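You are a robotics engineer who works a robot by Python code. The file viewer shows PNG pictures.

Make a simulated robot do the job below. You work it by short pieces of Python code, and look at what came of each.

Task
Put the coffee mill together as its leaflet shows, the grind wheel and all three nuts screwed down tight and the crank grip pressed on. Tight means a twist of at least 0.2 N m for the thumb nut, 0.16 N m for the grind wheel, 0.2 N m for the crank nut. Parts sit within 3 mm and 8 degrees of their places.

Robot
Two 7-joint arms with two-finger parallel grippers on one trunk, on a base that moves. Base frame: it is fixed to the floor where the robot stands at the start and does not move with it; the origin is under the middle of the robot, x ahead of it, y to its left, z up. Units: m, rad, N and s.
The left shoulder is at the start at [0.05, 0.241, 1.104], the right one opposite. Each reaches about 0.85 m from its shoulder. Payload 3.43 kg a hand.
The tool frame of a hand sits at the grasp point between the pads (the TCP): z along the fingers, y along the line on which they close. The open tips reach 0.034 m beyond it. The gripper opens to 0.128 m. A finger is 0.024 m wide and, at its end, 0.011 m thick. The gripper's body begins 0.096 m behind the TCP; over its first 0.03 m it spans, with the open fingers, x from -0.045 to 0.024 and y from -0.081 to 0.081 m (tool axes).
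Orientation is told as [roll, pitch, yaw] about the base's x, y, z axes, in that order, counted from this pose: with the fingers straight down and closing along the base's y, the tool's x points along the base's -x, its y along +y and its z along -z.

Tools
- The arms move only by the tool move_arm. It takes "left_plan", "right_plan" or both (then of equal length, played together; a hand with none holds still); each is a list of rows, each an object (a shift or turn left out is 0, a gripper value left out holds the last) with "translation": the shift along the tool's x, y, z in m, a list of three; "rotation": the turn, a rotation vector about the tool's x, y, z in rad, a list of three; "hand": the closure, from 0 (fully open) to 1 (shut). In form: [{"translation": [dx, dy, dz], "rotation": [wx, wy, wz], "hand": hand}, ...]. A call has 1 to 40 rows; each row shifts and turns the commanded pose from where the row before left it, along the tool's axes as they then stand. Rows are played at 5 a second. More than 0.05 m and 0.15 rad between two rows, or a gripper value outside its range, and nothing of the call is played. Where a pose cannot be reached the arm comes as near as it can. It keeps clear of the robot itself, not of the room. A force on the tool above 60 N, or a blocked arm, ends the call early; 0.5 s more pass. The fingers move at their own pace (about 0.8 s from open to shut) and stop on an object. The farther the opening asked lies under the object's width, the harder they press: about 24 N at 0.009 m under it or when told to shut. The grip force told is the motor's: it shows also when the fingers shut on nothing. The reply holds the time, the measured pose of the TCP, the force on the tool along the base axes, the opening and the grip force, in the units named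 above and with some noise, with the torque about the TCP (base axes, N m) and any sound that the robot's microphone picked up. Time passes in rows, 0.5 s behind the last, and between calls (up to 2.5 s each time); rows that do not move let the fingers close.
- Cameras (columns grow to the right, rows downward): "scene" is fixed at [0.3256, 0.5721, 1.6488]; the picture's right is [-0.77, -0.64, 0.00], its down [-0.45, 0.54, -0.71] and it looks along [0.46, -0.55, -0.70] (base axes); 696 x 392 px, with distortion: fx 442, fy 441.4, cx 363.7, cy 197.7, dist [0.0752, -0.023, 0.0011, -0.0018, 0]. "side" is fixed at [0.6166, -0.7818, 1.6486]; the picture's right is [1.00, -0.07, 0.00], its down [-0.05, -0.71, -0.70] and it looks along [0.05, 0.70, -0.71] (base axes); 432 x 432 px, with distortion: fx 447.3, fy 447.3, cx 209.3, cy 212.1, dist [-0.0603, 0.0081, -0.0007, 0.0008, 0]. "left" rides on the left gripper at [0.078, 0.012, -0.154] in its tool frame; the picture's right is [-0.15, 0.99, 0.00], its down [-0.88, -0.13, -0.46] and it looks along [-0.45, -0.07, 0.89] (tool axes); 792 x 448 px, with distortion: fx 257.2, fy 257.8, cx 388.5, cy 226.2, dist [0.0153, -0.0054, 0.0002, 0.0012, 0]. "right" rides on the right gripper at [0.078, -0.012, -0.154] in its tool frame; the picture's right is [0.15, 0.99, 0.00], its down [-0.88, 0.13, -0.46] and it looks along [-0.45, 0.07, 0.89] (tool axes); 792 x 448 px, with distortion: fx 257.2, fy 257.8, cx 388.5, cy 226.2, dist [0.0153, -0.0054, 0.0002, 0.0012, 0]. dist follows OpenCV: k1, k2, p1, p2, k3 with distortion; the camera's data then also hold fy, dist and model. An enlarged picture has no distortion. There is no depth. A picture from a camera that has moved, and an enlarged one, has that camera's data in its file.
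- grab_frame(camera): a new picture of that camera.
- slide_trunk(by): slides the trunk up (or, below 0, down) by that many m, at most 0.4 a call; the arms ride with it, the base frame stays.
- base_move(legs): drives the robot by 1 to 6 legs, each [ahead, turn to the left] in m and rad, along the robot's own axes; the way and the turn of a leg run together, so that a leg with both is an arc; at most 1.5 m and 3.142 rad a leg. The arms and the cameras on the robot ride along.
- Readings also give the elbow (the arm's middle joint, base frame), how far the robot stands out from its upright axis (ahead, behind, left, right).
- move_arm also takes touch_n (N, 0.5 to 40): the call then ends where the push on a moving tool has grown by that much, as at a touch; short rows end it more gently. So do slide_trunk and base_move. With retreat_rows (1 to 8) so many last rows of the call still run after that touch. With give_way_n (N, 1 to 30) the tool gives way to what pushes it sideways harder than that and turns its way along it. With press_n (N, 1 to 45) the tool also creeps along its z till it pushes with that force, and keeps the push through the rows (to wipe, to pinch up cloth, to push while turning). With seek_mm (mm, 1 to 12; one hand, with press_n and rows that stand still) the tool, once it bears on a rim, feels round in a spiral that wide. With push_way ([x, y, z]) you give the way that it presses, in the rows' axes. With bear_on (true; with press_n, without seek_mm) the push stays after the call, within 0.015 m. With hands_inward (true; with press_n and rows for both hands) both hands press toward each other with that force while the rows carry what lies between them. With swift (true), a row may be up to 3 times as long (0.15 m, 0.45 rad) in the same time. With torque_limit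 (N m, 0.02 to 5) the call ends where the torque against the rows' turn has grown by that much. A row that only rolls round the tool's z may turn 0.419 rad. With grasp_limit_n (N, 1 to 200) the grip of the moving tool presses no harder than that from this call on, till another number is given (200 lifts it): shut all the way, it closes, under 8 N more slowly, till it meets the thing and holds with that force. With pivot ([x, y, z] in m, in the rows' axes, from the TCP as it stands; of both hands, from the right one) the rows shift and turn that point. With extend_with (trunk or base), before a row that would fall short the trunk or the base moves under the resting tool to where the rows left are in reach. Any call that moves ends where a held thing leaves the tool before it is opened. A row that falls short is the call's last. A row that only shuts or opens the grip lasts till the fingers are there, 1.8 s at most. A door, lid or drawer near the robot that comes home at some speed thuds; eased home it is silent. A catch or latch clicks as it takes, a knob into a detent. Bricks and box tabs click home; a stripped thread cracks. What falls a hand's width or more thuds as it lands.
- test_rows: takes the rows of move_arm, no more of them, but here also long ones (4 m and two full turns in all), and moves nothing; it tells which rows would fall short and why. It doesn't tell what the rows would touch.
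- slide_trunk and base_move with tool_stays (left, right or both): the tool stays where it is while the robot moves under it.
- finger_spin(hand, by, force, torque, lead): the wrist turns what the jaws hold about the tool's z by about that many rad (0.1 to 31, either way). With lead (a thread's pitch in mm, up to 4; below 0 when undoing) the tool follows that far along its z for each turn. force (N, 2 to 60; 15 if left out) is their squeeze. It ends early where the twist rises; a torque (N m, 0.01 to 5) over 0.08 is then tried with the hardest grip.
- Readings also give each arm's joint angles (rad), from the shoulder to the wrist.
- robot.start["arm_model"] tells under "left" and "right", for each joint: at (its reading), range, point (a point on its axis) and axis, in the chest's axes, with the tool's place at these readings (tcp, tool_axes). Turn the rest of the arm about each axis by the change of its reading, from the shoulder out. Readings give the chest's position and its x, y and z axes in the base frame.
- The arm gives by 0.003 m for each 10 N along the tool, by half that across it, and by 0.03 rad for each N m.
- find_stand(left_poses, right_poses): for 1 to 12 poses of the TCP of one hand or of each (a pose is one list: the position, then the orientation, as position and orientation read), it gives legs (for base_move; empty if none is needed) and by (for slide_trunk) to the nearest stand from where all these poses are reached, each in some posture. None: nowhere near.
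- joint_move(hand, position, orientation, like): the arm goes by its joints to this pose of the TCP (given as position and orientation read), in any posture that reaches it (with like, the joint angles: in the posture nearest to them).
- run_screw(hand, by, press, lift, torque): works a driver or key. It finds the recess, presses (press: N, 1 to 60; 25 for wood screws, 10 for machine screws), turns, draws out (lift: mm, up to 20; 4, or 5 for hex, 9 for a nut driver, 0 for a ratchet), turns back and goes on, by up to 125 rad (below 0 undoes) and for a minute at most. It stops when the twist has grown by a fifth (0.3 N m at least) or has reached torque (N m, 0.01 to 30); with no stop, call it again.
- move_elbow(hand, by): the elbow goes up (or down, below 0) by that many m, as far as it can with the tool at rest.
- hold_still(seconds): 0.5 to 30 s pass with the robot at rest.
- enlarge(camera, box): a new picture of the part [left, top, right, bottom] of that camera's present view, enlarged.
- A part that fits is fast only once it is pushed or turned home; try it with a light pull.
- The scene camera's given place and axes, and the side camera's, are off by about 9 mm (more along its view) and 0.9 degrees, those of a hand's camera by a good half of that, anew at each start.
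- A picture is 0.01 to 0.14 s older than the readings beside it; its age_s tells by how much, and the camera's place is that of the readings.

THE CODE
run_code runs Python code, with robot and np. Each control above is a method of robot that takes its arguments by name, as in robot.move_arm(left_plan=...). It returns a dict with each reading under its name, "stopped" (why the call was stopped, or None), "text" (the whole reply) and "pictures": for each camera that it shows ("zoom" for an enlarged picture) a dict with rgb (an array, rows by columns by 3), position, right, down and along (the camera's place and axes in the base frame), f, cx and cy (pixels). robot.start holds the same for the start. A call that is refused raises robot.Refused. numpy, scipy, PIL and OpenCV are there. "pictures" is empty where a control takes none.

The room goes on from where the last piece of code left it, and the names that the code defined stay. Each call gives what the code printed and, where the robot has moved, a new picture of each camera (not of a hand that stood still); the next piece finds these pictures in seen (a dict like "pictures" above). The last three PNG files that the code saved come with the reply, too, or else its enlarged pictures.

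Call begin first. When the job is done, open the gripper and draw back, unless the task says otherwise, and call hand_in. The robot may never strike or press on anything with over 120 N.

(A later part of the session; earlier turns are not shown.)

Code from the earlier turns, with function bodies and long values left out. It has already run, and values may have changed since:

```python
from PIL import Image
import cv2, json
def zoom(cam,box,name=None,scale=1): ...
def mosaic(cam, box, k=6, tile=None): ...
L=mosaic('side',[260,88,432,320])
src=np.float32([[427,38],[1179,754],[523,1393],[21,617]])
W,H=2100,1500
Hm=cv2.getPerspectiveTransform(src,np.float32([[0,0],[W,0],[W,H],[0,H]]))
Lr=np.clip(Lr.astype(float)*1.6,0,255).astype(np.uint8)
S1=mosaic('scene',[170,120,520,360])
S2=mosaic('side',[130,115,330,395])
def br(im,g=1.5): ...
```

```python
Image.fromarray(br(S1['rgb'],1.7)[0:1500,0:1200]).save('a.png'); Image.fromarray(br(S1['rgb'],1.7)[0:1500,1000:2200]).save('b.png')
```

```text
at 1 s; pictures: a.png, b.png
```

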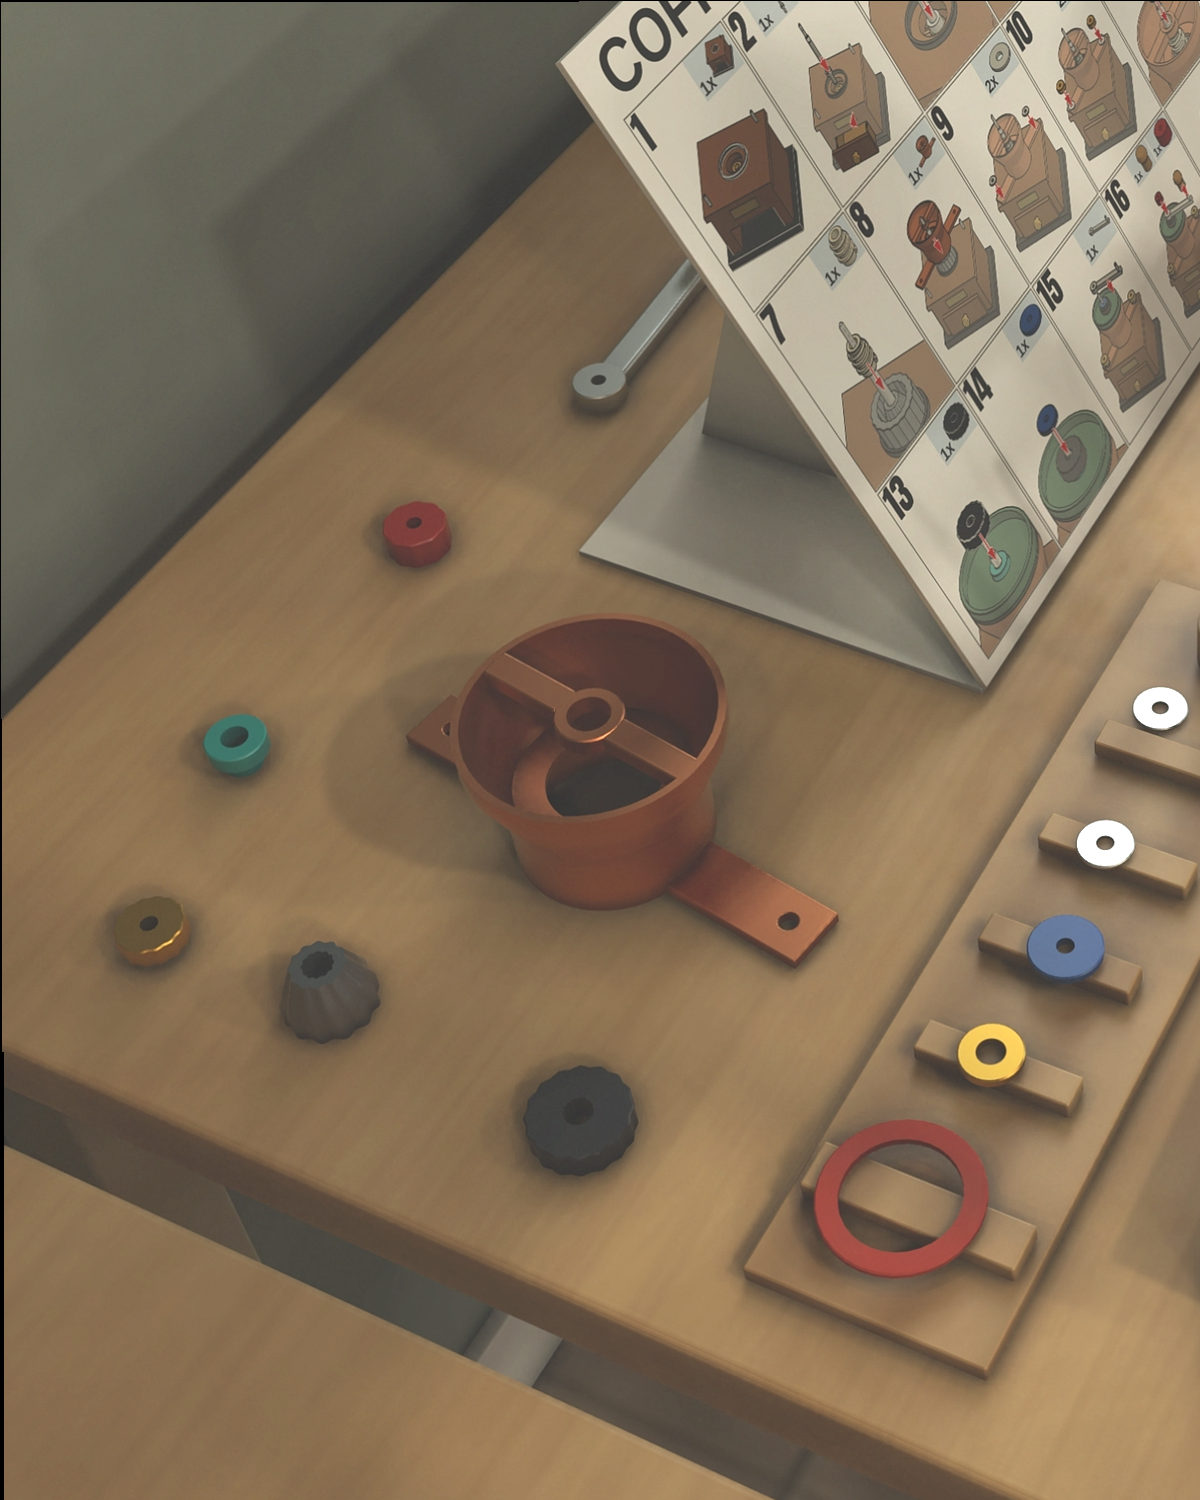

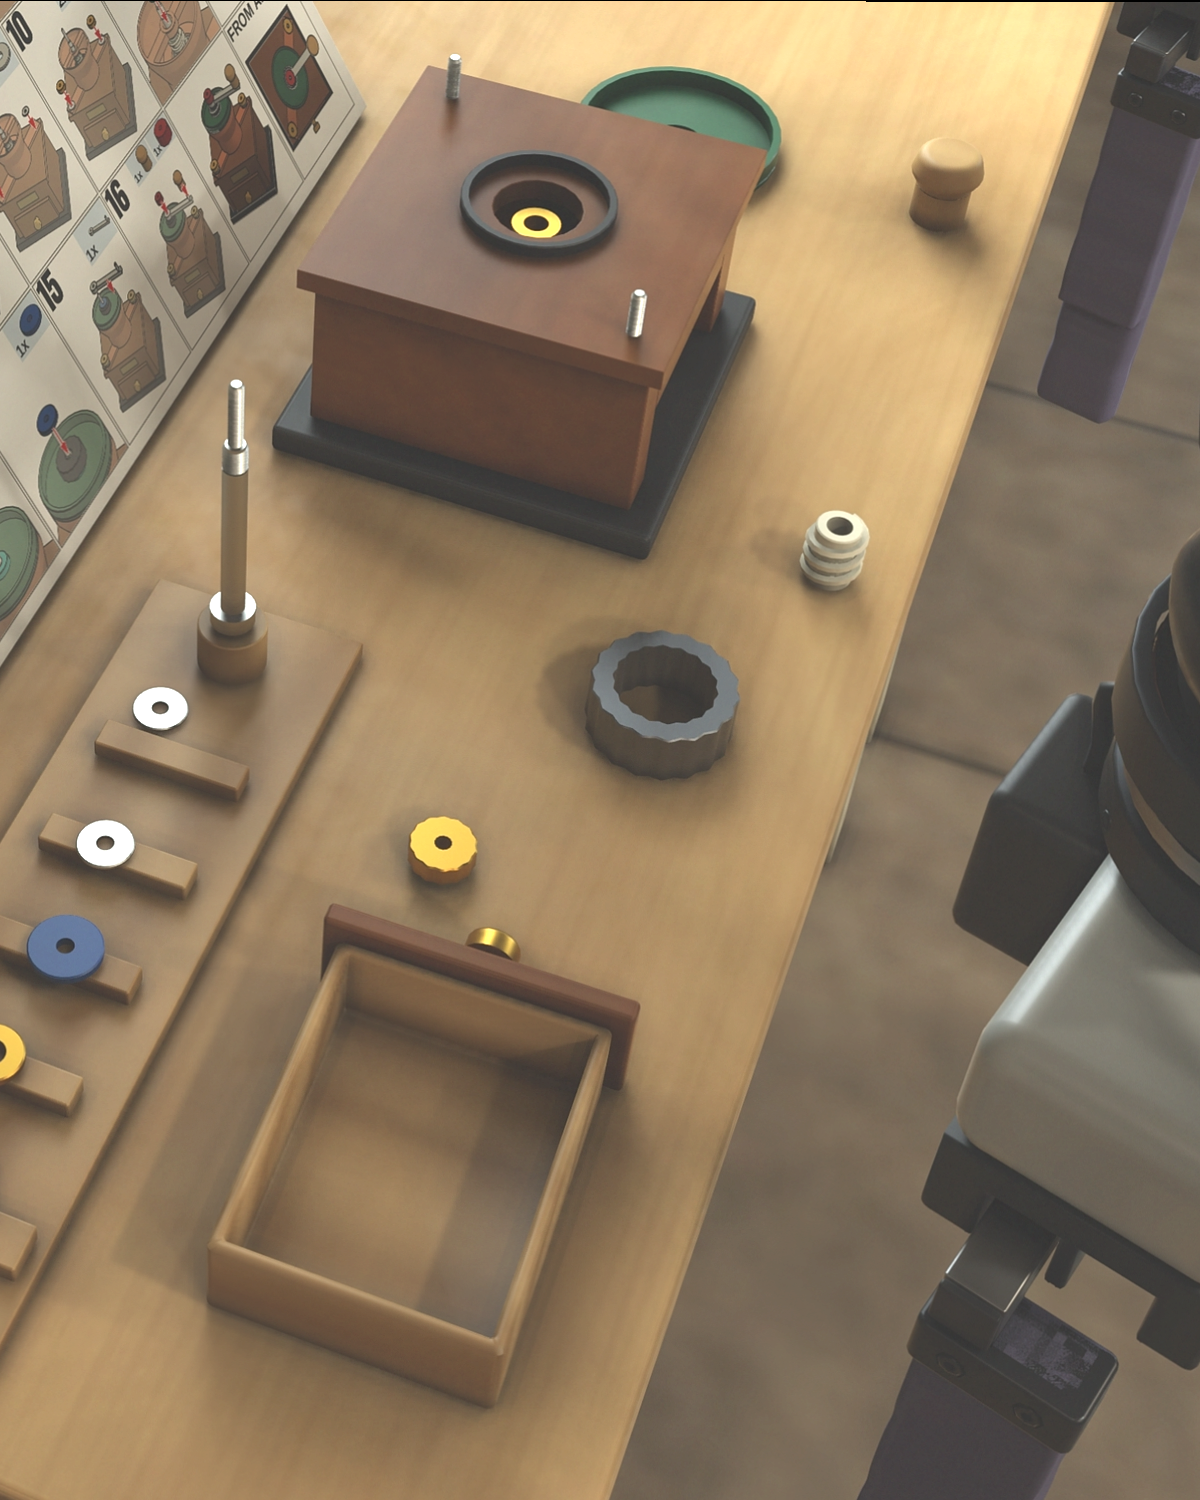

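```python
np.set_printoptions(precision=4,suppress=True,linewidth=160)
def ray(p,u,v):
    d=p['right']*(u-p['cx'])/p['f']+p['down']*(v-p['cy'])/p['f']+p['along']
    return np.array(p['position']),d/np.linalg.norm(d)
def tri(rays):
    A=np.zeros((3,3));b=np.zeros(3)
    for o,d in rays:
        M=np.eye(3)-np.outer(d,d);A+=M;b+=M@o
    x=np.linalg.solve(A,b)
    return x,[float(np.linalg.norm(np.cross(x-o,d))) for o,d in rays]
def onz(p,u,v,z):
    o,d=ray(p,u,v); return o+d*(z-o[2])/d[2]
F0={'studA':((1639,293),(567,686)),'studB':((1455,57),(1032,849)),'bear':((1536,223),(787,820)),'shafttip':((1236,383),(699,286)),
'spring':((1840,526),(317,918)),'nut1':((1443,843),(397,524)),'w2':((1105,843),(598,380)),'blue':((1065,946),(547,315)),'brass':((991,1051),(519,250)),
'wheel':((578,1110),(696,128)),'nut2':((149,923),(1029,58)),'hub':((589,712),(914,140)),'strap':((789,921),(732,267)),'burr':((1666,685),(342,700)),'red':((902,1195),(483,178)),
'topFL':((1661,375),(503,706)),'topBL':((1298,272),(898,603)),'topBR':((1430,67),(1095,917)),'topFR':((1766,151),(665,1046)),'grip':((1948,152),(590,1520)),
'boardFR':((1361,646),(611,637)),'boardBL':((746,1270),(533,139)),'boardFL':((987,1370),(364,176)),'leafBL':((985,688),(816,446)),'leafBR':((1366,107),(1317,1222)),'cone':((317,964),(906,70)),
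'drFL':((1639,1005),(149,414)),'drFR':((1331,906),(391,357))}
P0={}
for k,(a,b) in F0.items():
    x,e=tri([ray(S1,*a),ray(S2,*b)]);P0[k]=x;print(k,x,np.round(e[0],4))
zt=P0['leafBL'][2]
for k,a,h in [('crankhub',(598,380),.01),('rednut',(414,522),.014),('teal',(234,737),.014),('w1',(1160,708),.008)]:
    print(k,onz(S1,*a,zt+h))
print('lid',onz(S2,968,1455,zt+.002))
print('leafTL',tri([ray(S1,557,63),ray(L,427,38)]))
print('edge',onz(S2,540,1920,zt),onz(S2,15,390,zt))
```

```text
studA [ 0.6868 -0.1557  0.9664] 0.0
studB [ 0.8326 -0.2376  0.966 ] 0.0006
bear [ 0.7596 -0.1968  0.9376] 0.0001
shafttip [0.7523 0.0165 1.0011] 0.0002
spring [ 0.5947 -0.181   0.8767] 0.0011
nut1 [0.6324 0.0408 0.8584] 0.0018
w2 [0.7264 0.1235 0.8622] 0.0015
blue [0.707  0.1683 0.8638] 0.0018
brass [0.6979 0.2173 0.8635] 0.0018
wheel [0.7951 0.3214 0.854 ] 0.0019
nut2 [0.9743 0.3698 0.8541] 0.0023
hub [0.8829 0.2267 0.9109] 0.0009
strap [0.7997 0.2169 0.848 ] 0.002
burr [ 0.6063 -0.069   0.8697] 0.0017
red [0.6843 0.2765 0.8618] 0.0024
topFL [ 0.6654 -0.1433  0.9441] 0.0001
topBL [ 0.8138 -0.1018  0.9433] 0.0006
topBR [ 0.8536 -0.2503  0.9442] 0.0001
topFR [ 0.7063 -0.2924  0.9454] 0.0003
grip [ 0.6725 -0.4188  0.8864] 0.0008
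boardFR [ 0.7178 -0.0239  0.8504] 0.0014
boardBL [0.7118 0.3244 0.8485] 0.0035
boardFL [0.6265 0.2993 0.8491] 0.0028
leafBL [0.8202 0.0881 0.8483] 0.0017
leafBR [ 0.9302 -0.3131  0.8497] 0.0007
cone [0.904  0.3452 0.8666] 0.0025
drFL [0.5293 0.078  0.8941] 0.0024
drFR [0.6336 0.1106 0.8918] 0.0019
crankhub [1.0626 0.0726 0.8583]
rednut [1.0516 0.1821 0.8623]
teal [1.0131 0.2997 0.8623]
w1 [0.7541 0.0568 0.8563]
lid [ 0.7961 -0.3885  0.8503]
leafTL (array([0.9644, 0.1301, 1.1057]), [0.0002450803473042525, 0.00024508034730450894])
edge [ 0.6492 -0.5175  0.8483] [0.4655 0.1516 0.8483]
at 1 s; pictures: none, as the robot has not moved
```

```python
import time
from scipy.spatial.transform import Rotation as Rot
R0=np.diag([-1.,1,-1])
def o2R(o): return Rot.from_euler('xyz',o).as_matrix()@R0
def R2o(R): return Rot.from_matrix(R@R0.T).as_euler('xyz')
A=np.radians(15.35); N=np.array([np.cos(A),np.sin(A),0]); T=np.array([-np.sin(A),np.cos(A),0]); Z=np.array([0,0,1.])
def tw(n,t,z): return N*n+T*t+Z*z
def wt(p): return np.array([p@N,p@T,p[2]])
for k,v in P0.items(): print(k,wt(v))
print('leaf foot',wt(onz(S1,581,551,0.846)),wt(onz(L,985,1240,.846)),'wall',wt(onz(S1,10,720,.845)),wt(onz(S1,580,135,.845)))
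st=robot.start['pictures']
def rayd(p,u,v):
    if 'dist' in p and p['dist'] is not None:
        K=np.array([[p['f'],0,p['cx']],[0,p.get('fy',p['f']),p['cy']],[0,0,1.]])
        x,y=cv2.undistortPoints(np.array([[[u,v]]],float),K,np.array(p['dist'],float))[0,0]
    else: x,y=(u-p['cx'])/p['f'],(v-p['cy'])/p['f']
    d=p['right']*x+p['down']*y+p['along']; return np.array(p['position']),d/np.linalg.norm(d)
for px in [(245,80),(335,66)]:
    o,d=rayd(st['left'],*px); print([o+d*(z-o[2])/d[2] for z in (0.05,0.4,0.6)])
for nm,p in [('mill',[0.76,-0.197,1.0]),('crank',[1.0626,0.0726,0.88]),('teal',[1.013,0.3,0.88])]:
    for h in ('left','right'):
        r=robot.find_stand(**{h+'_poses':[p+[0,0,A]]}); print(nm,h,r['text'])
z=zoom('side',[0,200,230,430],'a.png',2)
```

```text
studA [ 0.6211 -0.3319  0.9664]
studB [ 0.74   -0.4495  0.966 ]
bear [ 0.6805 -0.3909  0.9376]
shafttip [ 0.7298 -0.1833  1.0011]
spring [ 0.5255 -0.332   0.8767]
nut1 [ 0.6207 -0.128   0.8584]
w2 [ 0.7332 -0.0732  0.8622]
blue [ 0.7263 -0.0249  0.8638]
brass [0.7305 0.0248 0.8635]
wheel [0.8518 0.0994 0.854 ]
nut2 [1.0375 0.0987 0.8541]
hub [ 0.9114 -0.0151  0.9109]
strap [ 0.8286 -0.0026  0.848 ]
burr [ 0.5664 -0.227   0.8697]
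red [0.7331 0.0855 0.8618]
topFL [ 0.6038 -0.3143  0.9441]
topBL [ 0.7578 -0.3136  0.9433]
topBR [ 0.7569 -0.4674  0.9442]
topFR [ 0.6037 -0.4689  0.9454]
grip [ 0.5377 -0.5818  0.8864]
boardFR [ 0.6859 -0.213   0.8504]
boardBL [0.7723 0.1244 0.8485]
boardFL [0.6834 0.1228 0.8491]
leafBL [ 0.8142 -0.1321  0.8483]
leafBR [ 0.8141 -0.5482  0.8497]
cone [0.9631 0.0936 0.8666]
drFL [ 0.531  -0.0649  0.8941]
drFR [ 0.6403 -0.061   0.8918]
leaf foot [ 1.0012 -0.1297  0.846 ] [ 1.006  -0.5465  0.846 ] wall [1.155  0.0409 0.845 ] [ 1.1604 -0.3702  0.845 ]
[array([ 0.1328, -0.3189,  0.05  ]), array([ 0.1711, -0.1531,  0.4   ]), array([ 0.1929, -0.0584,  0.6   ])]
[array([0.1384, 0.0746, 0.05  ]), array([0.1751, 0.132 , 0.4   ]), array([0.1961, 0.1648, 0.6   ])]
mill left legs: [[0.0, -0.644], [0.375, 0.0], [0.0, 0.644]]
by: 0.0
mill right legs: [[0.225, 0.0]]
by: 0.1
crank left legs: [[0.0, -0.244], [0.3092, 0.0], [0.0, -0.803]]
by: 0.0
crank right legs: [[0.0, -0.244], [0.3092, 0.0], [0.0, 1.815]]
by: 0.0
teal left legs: [[0.0, -0.244], [0.3092, 0.0], [0.0, -0.803]]
by: 0.0
teal right legs: [[0.0, -0.244], [0.3092, 0.0], [0.0, 1.815]]
by: 0.0
at 1 s; pictures: scene, side, a.png
```

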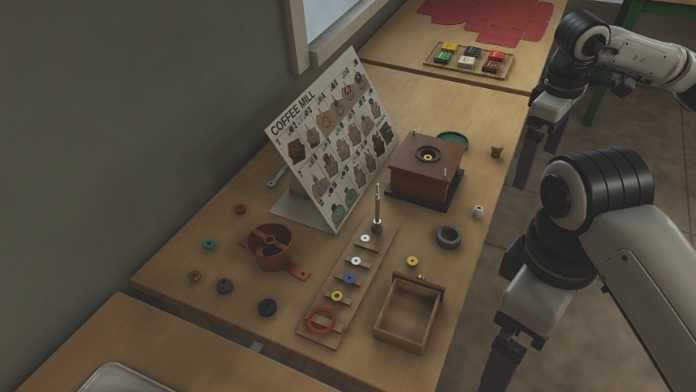

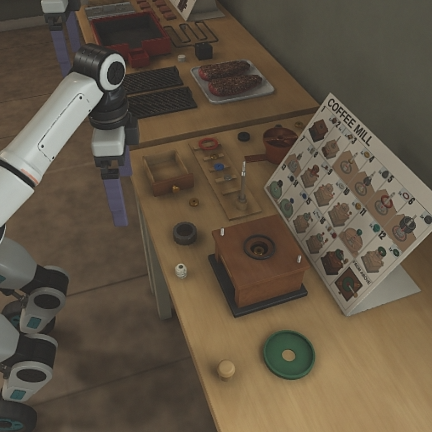

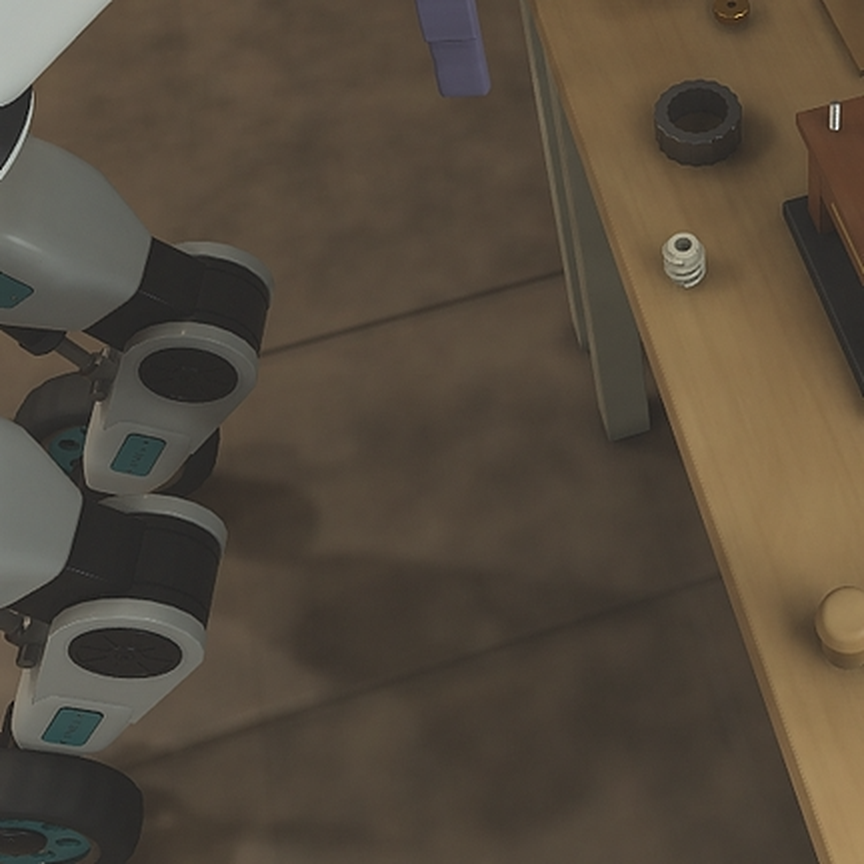

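```python
rs=[robot.hold_still(seconds=0.5) for i in range(12)]
for k in ['left_position','left_orientation','right_position','right_orientation','left_joint angles','chest position','robot x, y, heading','left_width','left_contact_force','left_torque']:
    a=np.array([r[k] for r in rs]); print(k,a.mean(0),a.std(0))
print(rs[-1]['text'])
g=robot.grab_frame(camera='left'); print(g.keys(), g['text'])
AM=robot.start['arm_model']
def fk(h,q,all_=False):
    m=AM[h]; Rr=np.eye(3); p=np.zeros(3); pts=[];axs=[]
    for i in range(7):
        a=np.array(m['axis'][i]);a=a/np.linalg.norm(a);c=np.array(m['point'][i])
        pts.append(Rr@c+p);axs.append(Rr@a)
        Ri=Rot.from_rotvec(a*(q[i]-m['at'][i])).as_matrix()
        p=p+Rr@(c-Ri@c);Rr=Rr@Ri
    tcp=Rr@np.array(m['tcp'])+p; Rt=Rr@np.array(m['tool_axes']).T
    return (tcp,Rt,np.array(pts),np.array(axs)) if all_ else (tcp,Rt)
for h in('left','right'):
    ds=[]
    for q4 in (0.035,0.2,0.4,1,2,2.51):
        q=np.array(AM[h]['at']);q[3]=q4;_,_,pts,_=fk(h,q,True);ds.append(np.linalg.norm(pts[5]-pts[1]))
    print(h,np.array(ds))
```

```text
left_position [0.348  0.2701 1.1674] [0. 0. 0.]
left_orientation [ 0.002 -0.001  0.   ] [0. 0. 0.]
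right_position [ 0.4956 -0.153   1.0962] [0. 0. 0.]
right_orientation [0.    0.001 0.   ] [0. 0. 0.]
left_joint angles [-0.171  2.416  0.707  1.745 -0.663  1.735 -2.496] [0. 0. 0. 0. 0. 0. 0.]
chest position [0.0018 0.0009 1.1045] [0. 0. 0.]
robot x, y, heading [ 0.     -0.0025  0.001 ] [0. 0. 0.]
left_width 0.12820000000000004 2.7755575615628914e-17
left_contact_force [ 0.1417 -0.1833  0.3667] [0.4924 0.5336 0.4955]
left_torque [-0.      0.0008 -0.0008] [0.0212 0.0138 0.0175]
clock: 6.6
left_position: [0.348, 0.2701, 1.1674]
left_orientation: [0.002, -0.001, 0.0]
left_contact_force: [0.0, 0.3, 0.5]
left_mean force: [-0.3, -0.33, -0.06]
left_torque: [0.01, 0.01, -0.01]
left_width: 0.1282
left_finger_force: 0.1
left_joint angles: [-0.171, 2.416, 0.707, 1.745, -0.663, 1.735, -2.496]
left_elbow: [0.1078, 0.4364, 1.3373]
right_position: [0.4956, -0.153, 1.0962]
right_orientation: [0.0, 0.001, 0.0]
right_contact_force: [0.5, 0.5, -0.5]
right_mean force: [-0.16, 0.13, 0.38]
right_torque: [-0.02, -0.02, 0.01]
right_width: 0.1274
right_finger_force: 0.1
right_joint angles: [1.965, 0.464, -1.438, 1.309, -1.292, 1.951, -2.218]
right_elbow: [0.3126, -0.361, 1.2181]
trunk travel left (down, up): [-0.275, 0.126]
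robot x, y, heading: [0.0, -0.0025, 0.001]
stands out: [0.543, 0.28, 0.512, 0.429]
chest position: [0.0018, 0.0009, 1.1045]
chest axes: [[1.0, 0.0, 0.0], [0.0, 1.0, 0.0], [0.0, 0.0, 1.0]]
dict_keys(['stopped', 'text', 'taken', 'pictures']) taken
left [0.6105 0.6109 0.6057 0.5545 0.3633 0.2276]
right [0.6107 0.611  0.6058 0.5545 0.3633 0.2276]
at 7 s; pictures: scene, side
```

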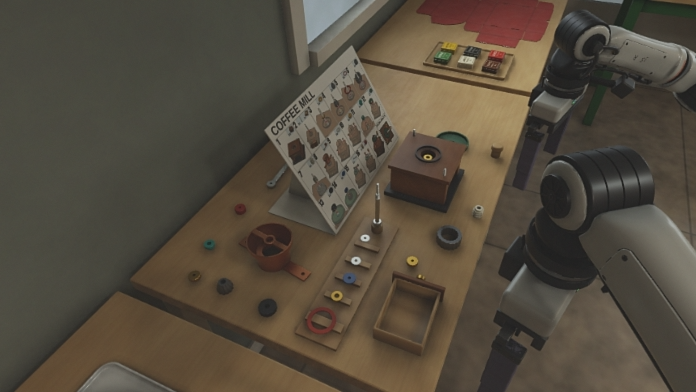

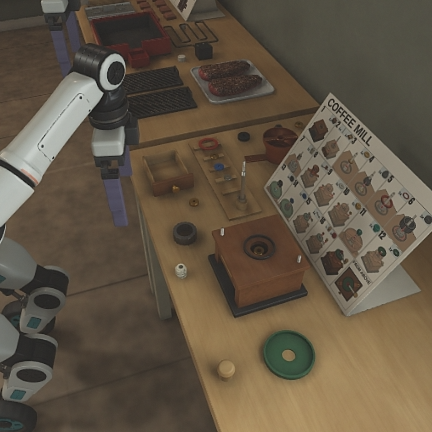

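```python
ST={}
def upd(r):
    if 'left_position' in r: ST.update({k:v for k,v in r.items() if k not in('pictures',)})
    return r
def pose(h): return np.array(ST[h+'_position'],float),o2R(ST[h+'_orientation'])
def brief(r,h=None):
    for hh in ([h] if h else ['left','right']):
        o=np.degrees(r[hh+'_orientation']);o[2]-=np.degrees(A)
        print(hh,'ntz',wt(np.array(r[hh+'_position'])),'ori',np.round(o,1),'F',r.get(hh+'_mean force',r[hh+'_contact_force']),'w',r[hh+'_width'],'g',r[hh+'_finger_force'],'q',np.round(r[hh+'_joint angles'],2))
    if r['stopped']: print('STOPPED:',r['stopped'])
    known=('clock','left_','right_','trunk travel','robot x','stands out','chest ')
    ex=[l for l in r['text'].split('\n') if not l.startswith(known)]
    if ex: print('  >>',' | '.join(ex))
def wrap(a): return (a+np.pi)%(2*np.pi)-np.pi
def drive_to(n,t,hd,back=False):
    x,y,h=ST['robot x, y, heading']; g=tw(n,t,0); d=g[:2]-[x,y]; dist=np.linalg.norm(d)
    a=np.arctan2(d[1],d[0])
    if back: a=wrap(a+np.pi);dist=-dist
    legs=[[0,float(wrap(a-h))],[float(dist),0],[0,float(wrap(A+np.radians(hd)-a))]]
    r=upd(robot.base_move(legs=legs)); x,y,h=r['robot x, y, heading']
    print('base',wt(np.array([x,y,0])),np.degrees(h-A),r['stopped']); return r
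upd(rs[-1])
r=upd(robot.slide_trunk(by=0.06)); brief(r)
r=drive_to(0.22,-0.30,0); brief(r); print(r['text'])
```

```text
left ntz [0.4066 0.1704 1.2264] ori [  0.1  -0.1 -15.4] F [-0.2, -0.4, 0.1] w 0.1282 g 0.1 q [-0.17  2.42  0.7   1.74 -0.66  1.74 -2.5 ]
right ntz [ 0.4373 -0.2792  1.1563] ori [  0.    0.1 -15.4] F [0.5, 0.5, -1.1] w 0.1274 g 0.1 q [ 1.96  0.46 -1.44  1.31 -1.29  1.95 -2.22]
base [ 0.2211 -0.2974  0.    ] -0.4530973265985949 None
left ntz [ 0.5706 -0.0331  1.2257] ori [ 0.   0.  -0.5] F [1.1, 0.3, 0.8] w 0.1282 g 0.1 q [-0.17  2.42  0.7   1.74 -0.66  1.74 -2.5 ]
right ntz [ 0.7147 -0.4582  1.157 ] ori [ 0.  -0.1 -0.6] F [0.1, 0.1, -0.4] w 0.1274 g 0.1 q [ 1.97  0.46 -1.44  1.31 -1.29  1.95 -2.22]
clock: 14.6
left_position: [0.559, 0.1191, 1.2257]
left_orientation: [0.0, 0.0, 0.259]
left_contact_force: [1.1, 0.3, 0.8]
left_torque: [-0.01, 0.03, -0.03]
left_width: 0.1282
left_finger_force: 0.1
left_joint angles: [-0.169, 2.416, 0.705, 1.745, -0.663, 1.735, -2.498]
left_elbow: [0.282, 0.2172, 1.3986]
right_position: [0.8105, -0.2527, 1.157]
right_orientation: [0.0, -0.001, 0.257]
right_contact_force: [0.1, 0.1, -0.4]
right_torque: [-0.03, -0.01, 0.02]
right_width: 0.1274
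right_finger_force: 0.1
right_joint angles: [1.967, 0.464, -1.438, 1.309, -1.29, 1.951, -2.218]
right_elbow: [0.6879, -0.4998, 1.2771]
trunk travel left (down, up): [-0.334, 0.067]
robot x, y, heading: [0.2919, -0.2283, 0.26]
stands out: [0.543, 0.28, 0.512, 0.429]
chest position: [0.2918, -0.2316, 1.1643]
chest axes: [[0.9666, 0.2564, 0.0], [-0.2564, 0.9666, 0.0003], [0.0001, -0.0003, 1.0]]
at 15 s; pictures: scene, right, left, side
```

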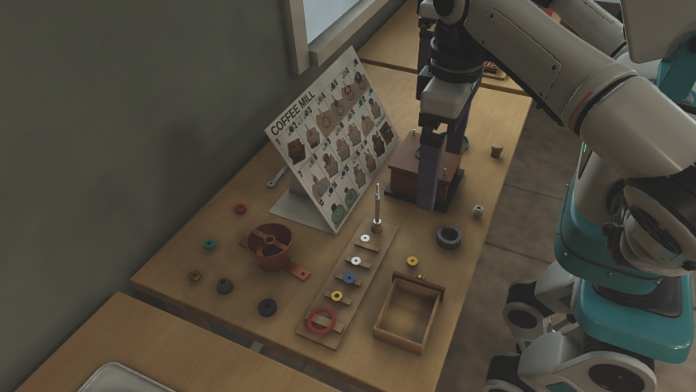

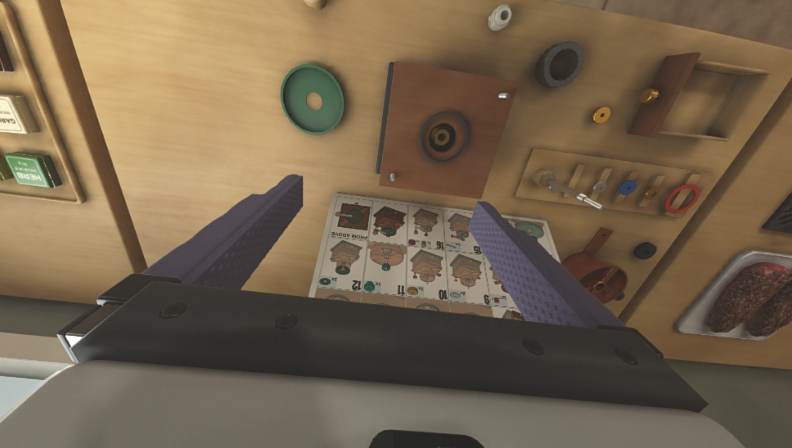

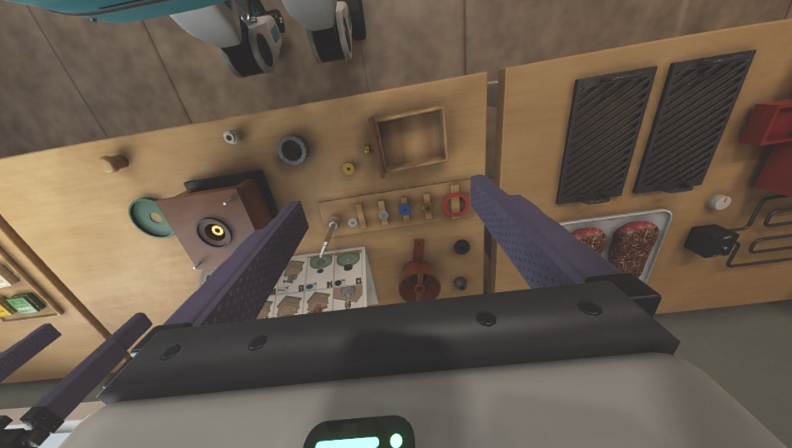

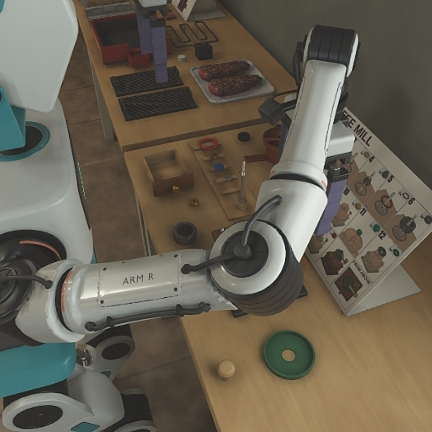

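```python
def RT(yaw=0,pitch=0,roll=0):
    # table-frame orientation in degrees: roll/pitch about the yawed axes; pitch<0 points the fingers ahead
    return Rot.from_euler('xyz',[np.radians(roll),np.radians(pitch),np.radians(yaw)+A]).as_matrix()@R0
def mkrows(p0,Ra,way,step=0.035,rstep=0.12,ease=True):
    rows=[];p=p0.copy();Rc=Ra.copy()
    for (p1,R1) in way:
        if R1 is None: R1=Rc
        if p1 is None: p1=p
        rv=Rot.from_matrix(Rc.T@R1).as_rotvec(); d=p1-p
        n=max(1,int(np.ceil(max(np.linalg.norm(d)/step,np.linalg.norm(rv)/rstep))))
        w=np.ones(n)
        if ease and n>=2: w=np.r_[0.35,0.7,np.ones(n-1),0.7,0.35]
        w=w/w.sum()
        for wi in w:
            rows.append({'translation':(Rc.T@(d*wi)).tolist(),'rotation':(rv*wi).tolist()})
            Rc=Rc@Rot.from_rotvec(rv*wi).as_matrix()
        p=p1.copy()
    return rows
def play(h,rows,**kw):
    for i in range(0,len(rows),40):
        r=upd(robot.move_arm(**{h+'_plan':rows[i:i+40]},**kw))
        if r['stopped']: break
    return r
def test(h,way):
    p,Rc=pose(h); rows=mkrows(p,Rc,way,step=0.08,rstep=0.3,ease=False)
    return robot.test_rows(**{h+'_plan':rows[:40]})
def goto(h,p1=None,R1=None,step=0.035,rstep=0.12,via=(),hand=None,quiet=False,**kw):
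    p,Rc=pose(h); way=list(via)+[(p1,R1)]
    rows=mkrows(p,Rc,way,step,rstep)
    if hand is not None: rows[0]['hand']=hand
    r=play(h,rows,**kw)
    pe,Re=pose(h)
    if not quiet: brief(r,h)
    if p1 is not None and np.linalg.norm(pe-p1)>0.003 and not r['stopped']: print('!! off by',wt(pe-p1))
    return r
def rel(h,d=(0,0,0),rv=(0,0,0),step=0.02,rstep=0.1,quiet=False,**kw):
    # d, rv in table axes
    p,Rc=pose(h); R1=Rot.from_rotvec(tw(*rv)).as_matrix()@Rc
    r=play(h,mkrows(p,Rc,[(p+tw(*d),R1)],step,rstep,ease=('touch_n' not in kw and 'press_n' not in kw)),**kw)
    if not quiet: brief(r,h)
    return r
def grip(h,width=None,limit=None,quiet=False,n=1):
    hv=1.0 if width is None else float(np.clip(1-width/0.128,0,1))
    kw={} if limit is None else {'grasp_limit_n':limit}
    r=upd(robot.move_arm(**{h+'_plan':[{'hand':hv}]+[{}]*n},**kw))
    if not quiet: brief(r,h)
    return r
VIEWS=[]
def snap(cam,box=None,k=3,keep=True,tag=''):
    if box is None: box={'left':[60,0,700,290],'right':[60,0,700,290]}[cam]
    m=mosaic(cam,box,k); m['cam']=cam; m['tag']=tag
    if cam in('left','right'): m['tcp'],m['Rt']=pose(cam); m['q']=ST[cam+'_joint angles']
    if keep: VIEWS.append(m)
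    return m
t0=time.time(); m=snap('right',tag='r0'); print(time.time()-t0,m['rgb'].shape)
m2=snap('left',tag='l0')
for mm in (m,m2):
    print(mm['Rt'].T@(mm['position']-mm['tcp']),mm['Rt'].T@np.array([mm['right'],mm['down'],mm['along']]).T)
print(test('right',[(tw(0.66,-0.45,1.12),RT(0,-15))])['text'])
print(test('right',[(tw(0.66,-0.5,1.12),RT(60,-15))])['text'])
print(test('right',[(tw(0.66,-0.35,1.12),RT(-60,-15))])['text'])
Image.fromarray(m['rgb']).save('a.png')
```

```text
19.825920581817627 (1202, 2133, 3)
[ 0.0787 -0.0111 -0.1536] [[ 0.1476 -0.8805 -0.4504]
 [ 0.989   0.1309  0.0681]
 [-0.0011 -0.4555  0.8903]]
[ 0.0769  0.0121 -0.155 ] [[-0.1462 -0.88   -0.4519]
 [ 0.9892 -0.1304 -0.0662]
 [-0.0007 -0.4566  0.8897]]
every row is in reach
right hand would fall short: row 4 (row 4: joint 6, 7 at its end (1 is at the shoulder); short by 0.007 m and 0.105 rad; another posture of the arm reaches the last pose; with extend_with the robot looks for a place from which the rows are in reach)
every row is in reach
at 15 s; pictures: scene, side
```

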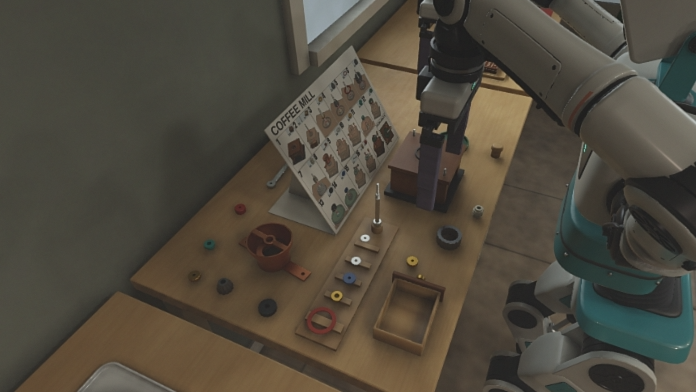

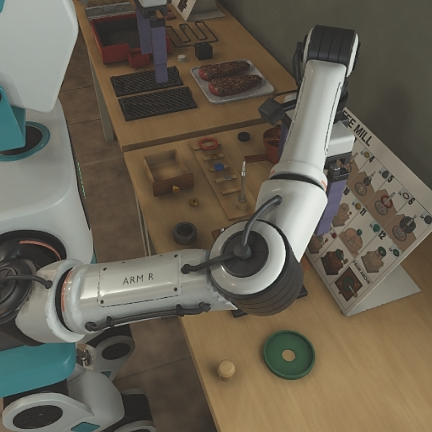

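```python
def safe_goto(h,p,Rr,**kw):
    t=test(h,list(kw.get('via',()))+[(p,Rr)])['text']
    if 'every row is in reach' not in t: print('NOT REACH',t); return None
    return goto(h,p,Rr,**kw)
for i,(p,Rr) in enumerate([(tw(0.66,-0.42,1.10),RT(0,-15)),(tw(0.70,-0.40,1.10),RT(-60,0)),(tw(0.72,-0.36,1.12),RT(-110,10)),(tw(0.70,-0.42,1.10),RT(-40,-20)),(tw(0.70,-0.42,1.10),RT(30,0))]):
    if safe_goto('right',p,Rr):
        mm=snap('right',box=[100,0,680,280],k=2.5,tag='r%d'%(i+1))
        print(mm['Rt'].T@(mm['position']-mm['tcp']))
def sheet(ims,name,w=640,cols=3,g=1.0):
    ims=[cv2.resize(i,(w,int(w*i.shape[0]/i.shape[1])),interpolation=cv2.INTER_AREA if i.shape[1]>w else cv2.INTER_CUBIC) for i in ims]
    hh=max(i.shape[0] for i in ims); rows=(len(ims)+cols-1)//cols
    o=np.zeros((hh*rows,w*min(cols,len(ims)),3),np.uint8)
    for j,i in enumerate(ims): o[(j//cols)*hh:(j//cols)*hh+i.shape[0],(j%cols)*w:(j%cols+1)*w]=i
    Image.fromarray(br(o,g)).save(name)
sheet([v['rgb'] for v in VIEWS],'a.png')
```

```text
right ntz [ 0.6583 -0.4193  1.1   ] ori [  0.  -14.9   0.2] F [0.1, -0.2, -0.1] w 0.1274 g 0.0 q [ 2.04  0.6  -1.57  1.9  -1.37  1.62 -1.85]
  >> right joints allow a turn about the tool's z of: [5.236, -1.047]
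[ 0.0783 -0.0117 -0.1543]
right ntz [ 0.7007 -0.3999  1.0995] ori [ -0.3  -0.1 -59.9] F [0.1, -0.2, -0.1] w 0.1274 g 0.2 q [ 2.01  0.39 -1.66  1.43 -1.18  1.71 -1.06]
  >> right joints allow a turn about the tool's z of: [4.363, -1.92]
[ 0.0785 -0.013  -0.1536]
right ntz [ 0.7209 -0.3611  1.12  ] ori [   0.2   10.5 -110.2] F [0.1, -0.3, 0.9] w 0.1274 g 0.1 q [ 2.07  0.38 -1.7   1.38 -1.09  1.53 -0.22]
  >> right joints allow a turn about the tool's z of: [3.665, -2.793]
[ 0.0778 -0.0127 -0.1532]
right ntz [ 0.6994 -0.4197  1.1017] ori [  0.1 -20.  -39.8] F [0.4, -0.1, 0.3] w 0.1274 g 0.0 q [ 2.13  0.39 -1.76  1.68 -1.39  1.68 -1.24]
  >> right joints allow a turn about the tool's z of: [4.538, -1.745]
[ 0.0778 -0.0126 -0.1522]
right ntz [ 0.7006 -0.4205  1.0996] ori [ 0.1  0.2 29.7] F [-0.4, 0.0, 0.2] w 0.1274 g 0.0 q [ 1.96  0.45 -1.58  1.46 -1.23  1.76 -2.63]
  >> right joints allow a turn about the tool's z of: [5.934, -0.349]
[ 0.0793 -0.011  -0.1538]
at 28 s; pictures: scene, right, side, a.png
```

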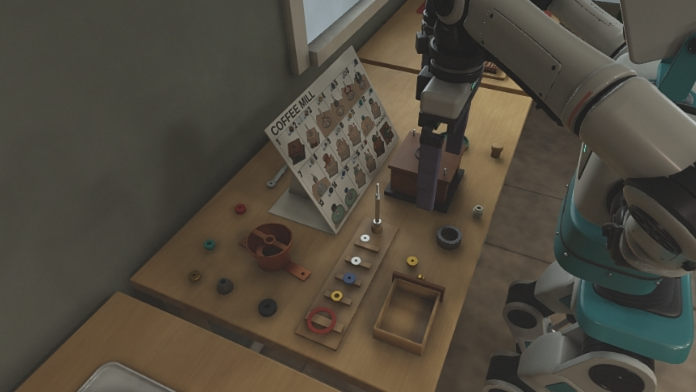

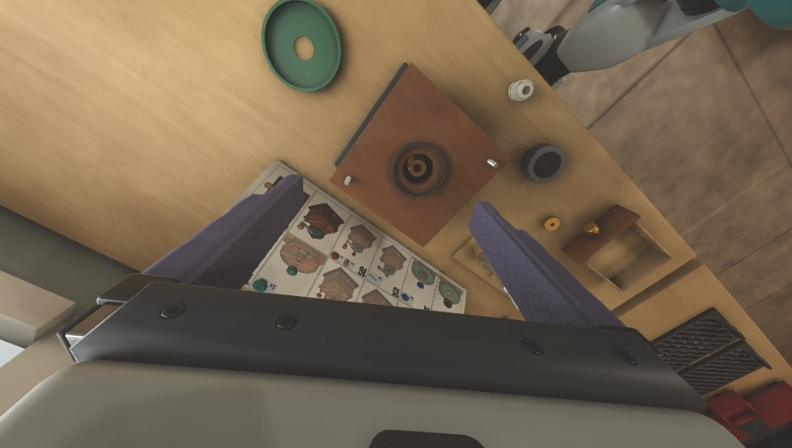

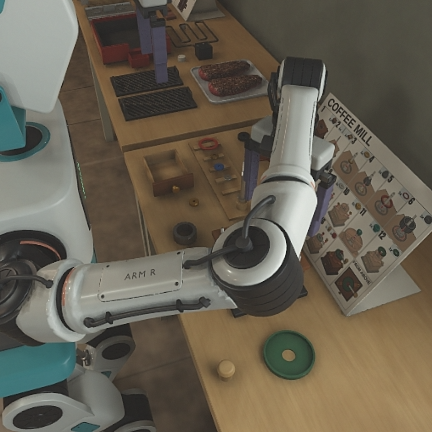

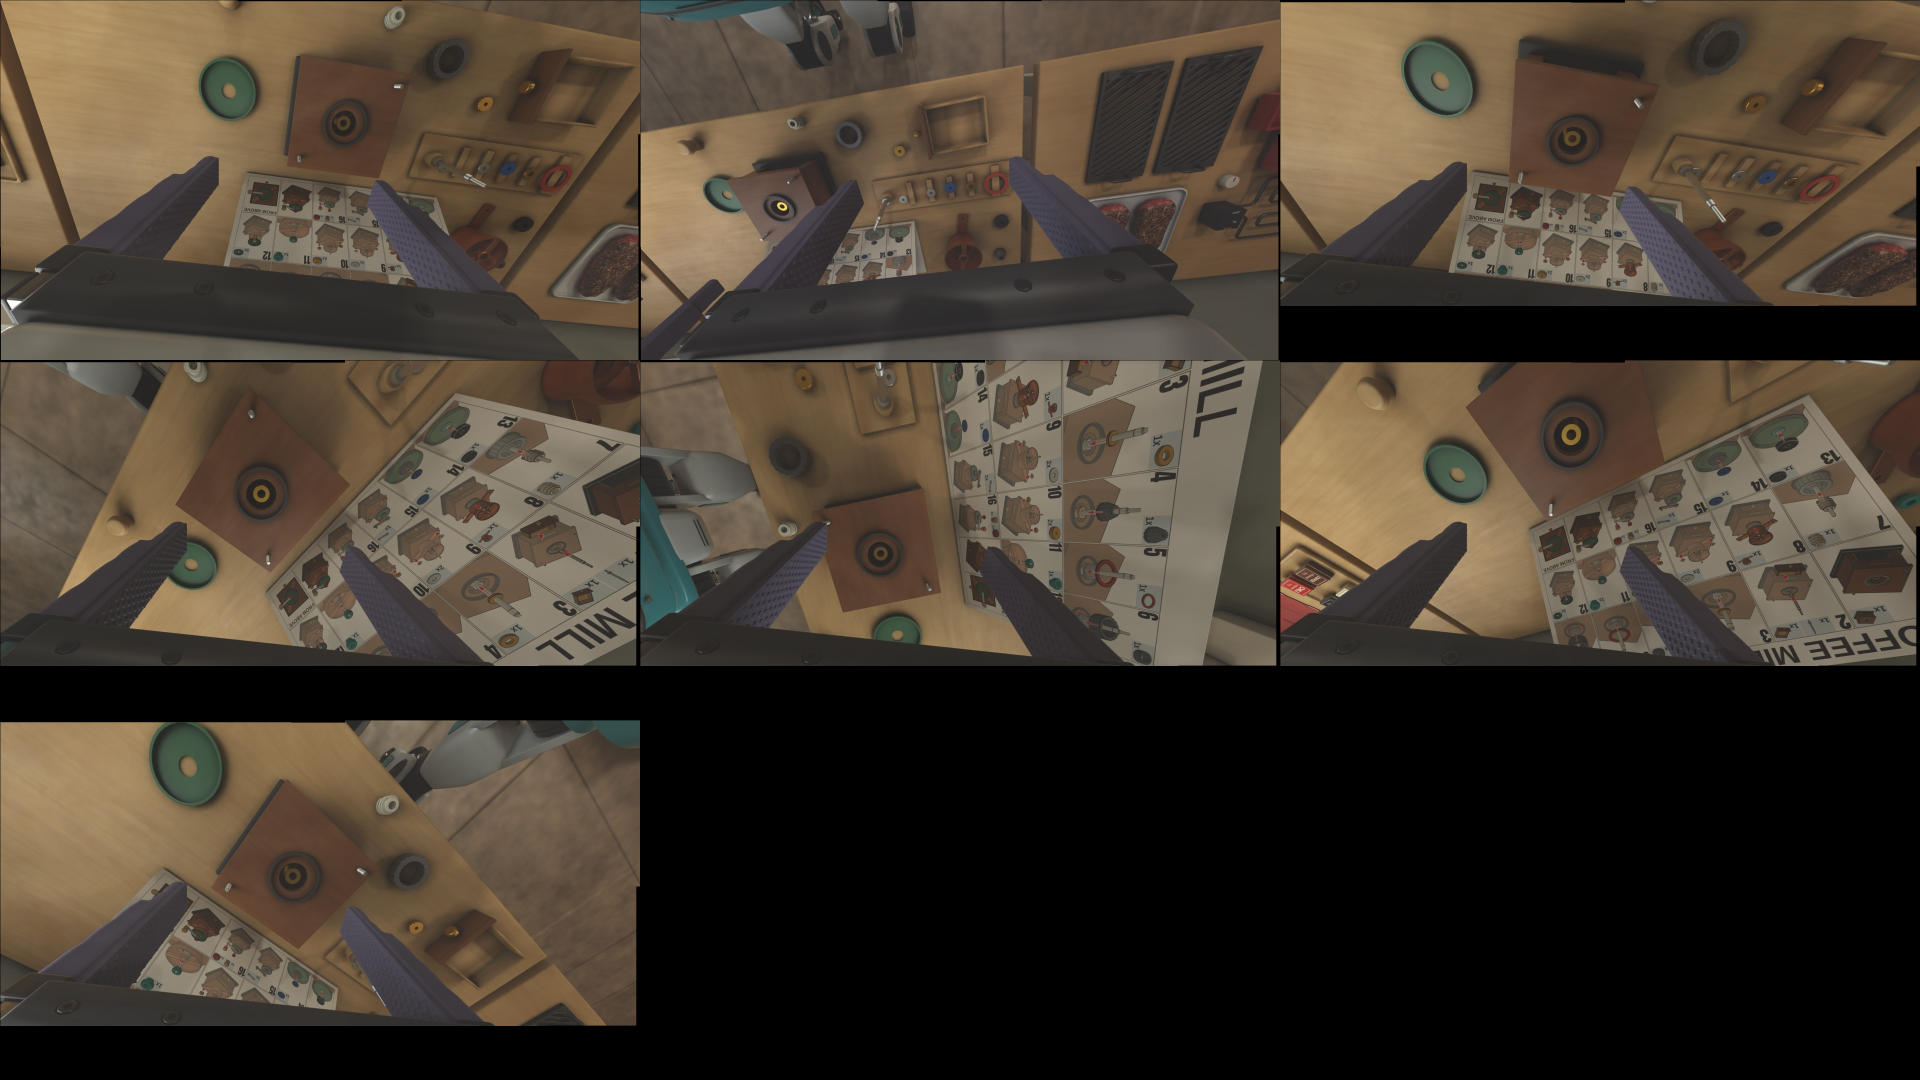

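```python
safe_goto('right',tw(0.33,-0.88,0.98),RT(-40,0),via=[(tw(0.6,-0.62,1.10),RT(0)),(tw(0.40,-0.82,1.08),RT(-30))])
for i,(p,Rr) in enumerate([(tw(0.68,-0.05,1.08),RT(0,0)),(tw(0.70,-0.15,1.10),RT(-20,-15)),(tw(0.68,-0.30,1.10),RT(0,-10)),(tw(0.68,-0.36,1.08),RT(-60,0)),(tw(0.70,-0.33,1.10),RT(-110,5)),(tw(0.70,-0.25,1.10),RT(-150,0)),(tw(0.70,-0.30,1.10),RT(-60,0,15))]):
    if safe_goto('left',p,Rr):
        mm=snap('left',box=[100,0,680,280],k=2.5,tag='l%d'%(i+1))
        print(mm['Rt'].T@(mm['position']-mm['tcp']))
sheet([v['rgb'] for v in VIEWS[7:]],'a.png')
```

```text
NOT REACH right hand would fall short: row 5, 6, 7, 8, 9 (row 5: joint 1, 6 at its end (1 is at the shoulder); short by 0.019 m and 0.035 rad; another posture of the arm reaches the last pose; with extend_with the robot looks for a place from which the rows are in reach)
left ntz [ 0.6802 -0.0516  1.0783] ori [0.  0.3 0. ] F [0.1, 0.2, -0.1] w 0.1282 g 0.0 q [-0.72  2.42  0.88  1.69 -0.98  1.47 -2.42]
  >> left joints allow a turn about the tool's z of: [0.698, -5.411]
[ 0.0781  0.0113 -0.1563]
left ntz [ 0.6986 -0.15    1.1026] ori [ -0.1 -15.2 -19.9] F [-0.6, 0.2, -0.1] w 0.1282 g 0.0 q [-0.76  2.5   1.07  1.8  -1.11  1.27 -2.49]
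  >> left joints allow a turn about the tool's z of: [0.524, -5.411]
[ 0.0766  0.0119 -0.1529]
NOT REACH left hand would fall short: row 1, 2 (row 1: joint 1, 2 at its end (1 is at the shoulder); short by 0.032 m and 0.07 rad; another posture of the arm reaches the last pose; with extend_with the robot looks for a place from which the rows are in reach)
NOT REACH left hand would fall short: row 1, 2, 3 (row 1: joint 2 at its end (1 is at the shoulder); short by 0.027 m and 0.087 rad; no clear posture reaches the last pose from here; it does with the base 0.1 m ahead and 0.0 to the left; it does with the tool turned by [-0.192, 0.192, 0.0] rad about the base axes; with extend_with the robot looks for a place from which the rows are in reach)
NOT REACH left hand would fall short: row 2, 3, 4, 5, 6 (row 2: joint 1, 2 at its end (1 is at the shoulder); short by 0.019 m and 0.175 rad; the last pose is in reach with the trunk moved by -0.05 m; with extend_with the robot looks for a place from which the rows are in reach)
NOT REACH left hand would fall short: row 3, 4, 5, 6, 7, 8 (row 3: joint 1, 7 at its end (1 is at the shoulder); short by 0.01 m and 0.227 rad; another posture of the arm reaches the last pose; with extend_with the robot looks for a place from which the rows are in reach)
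NOT REACH left hand would fall short: row 1, 2, 3 (row 1: joint 2 at its end (1 is at the shoulder); short by 0.014 m and 0.07 rad; another posture of the arm reaches the last pose; with extend_with the robot looks for a place from which the rows are in reach)
at 32 s; pictures: scene, left, side, a.png
```

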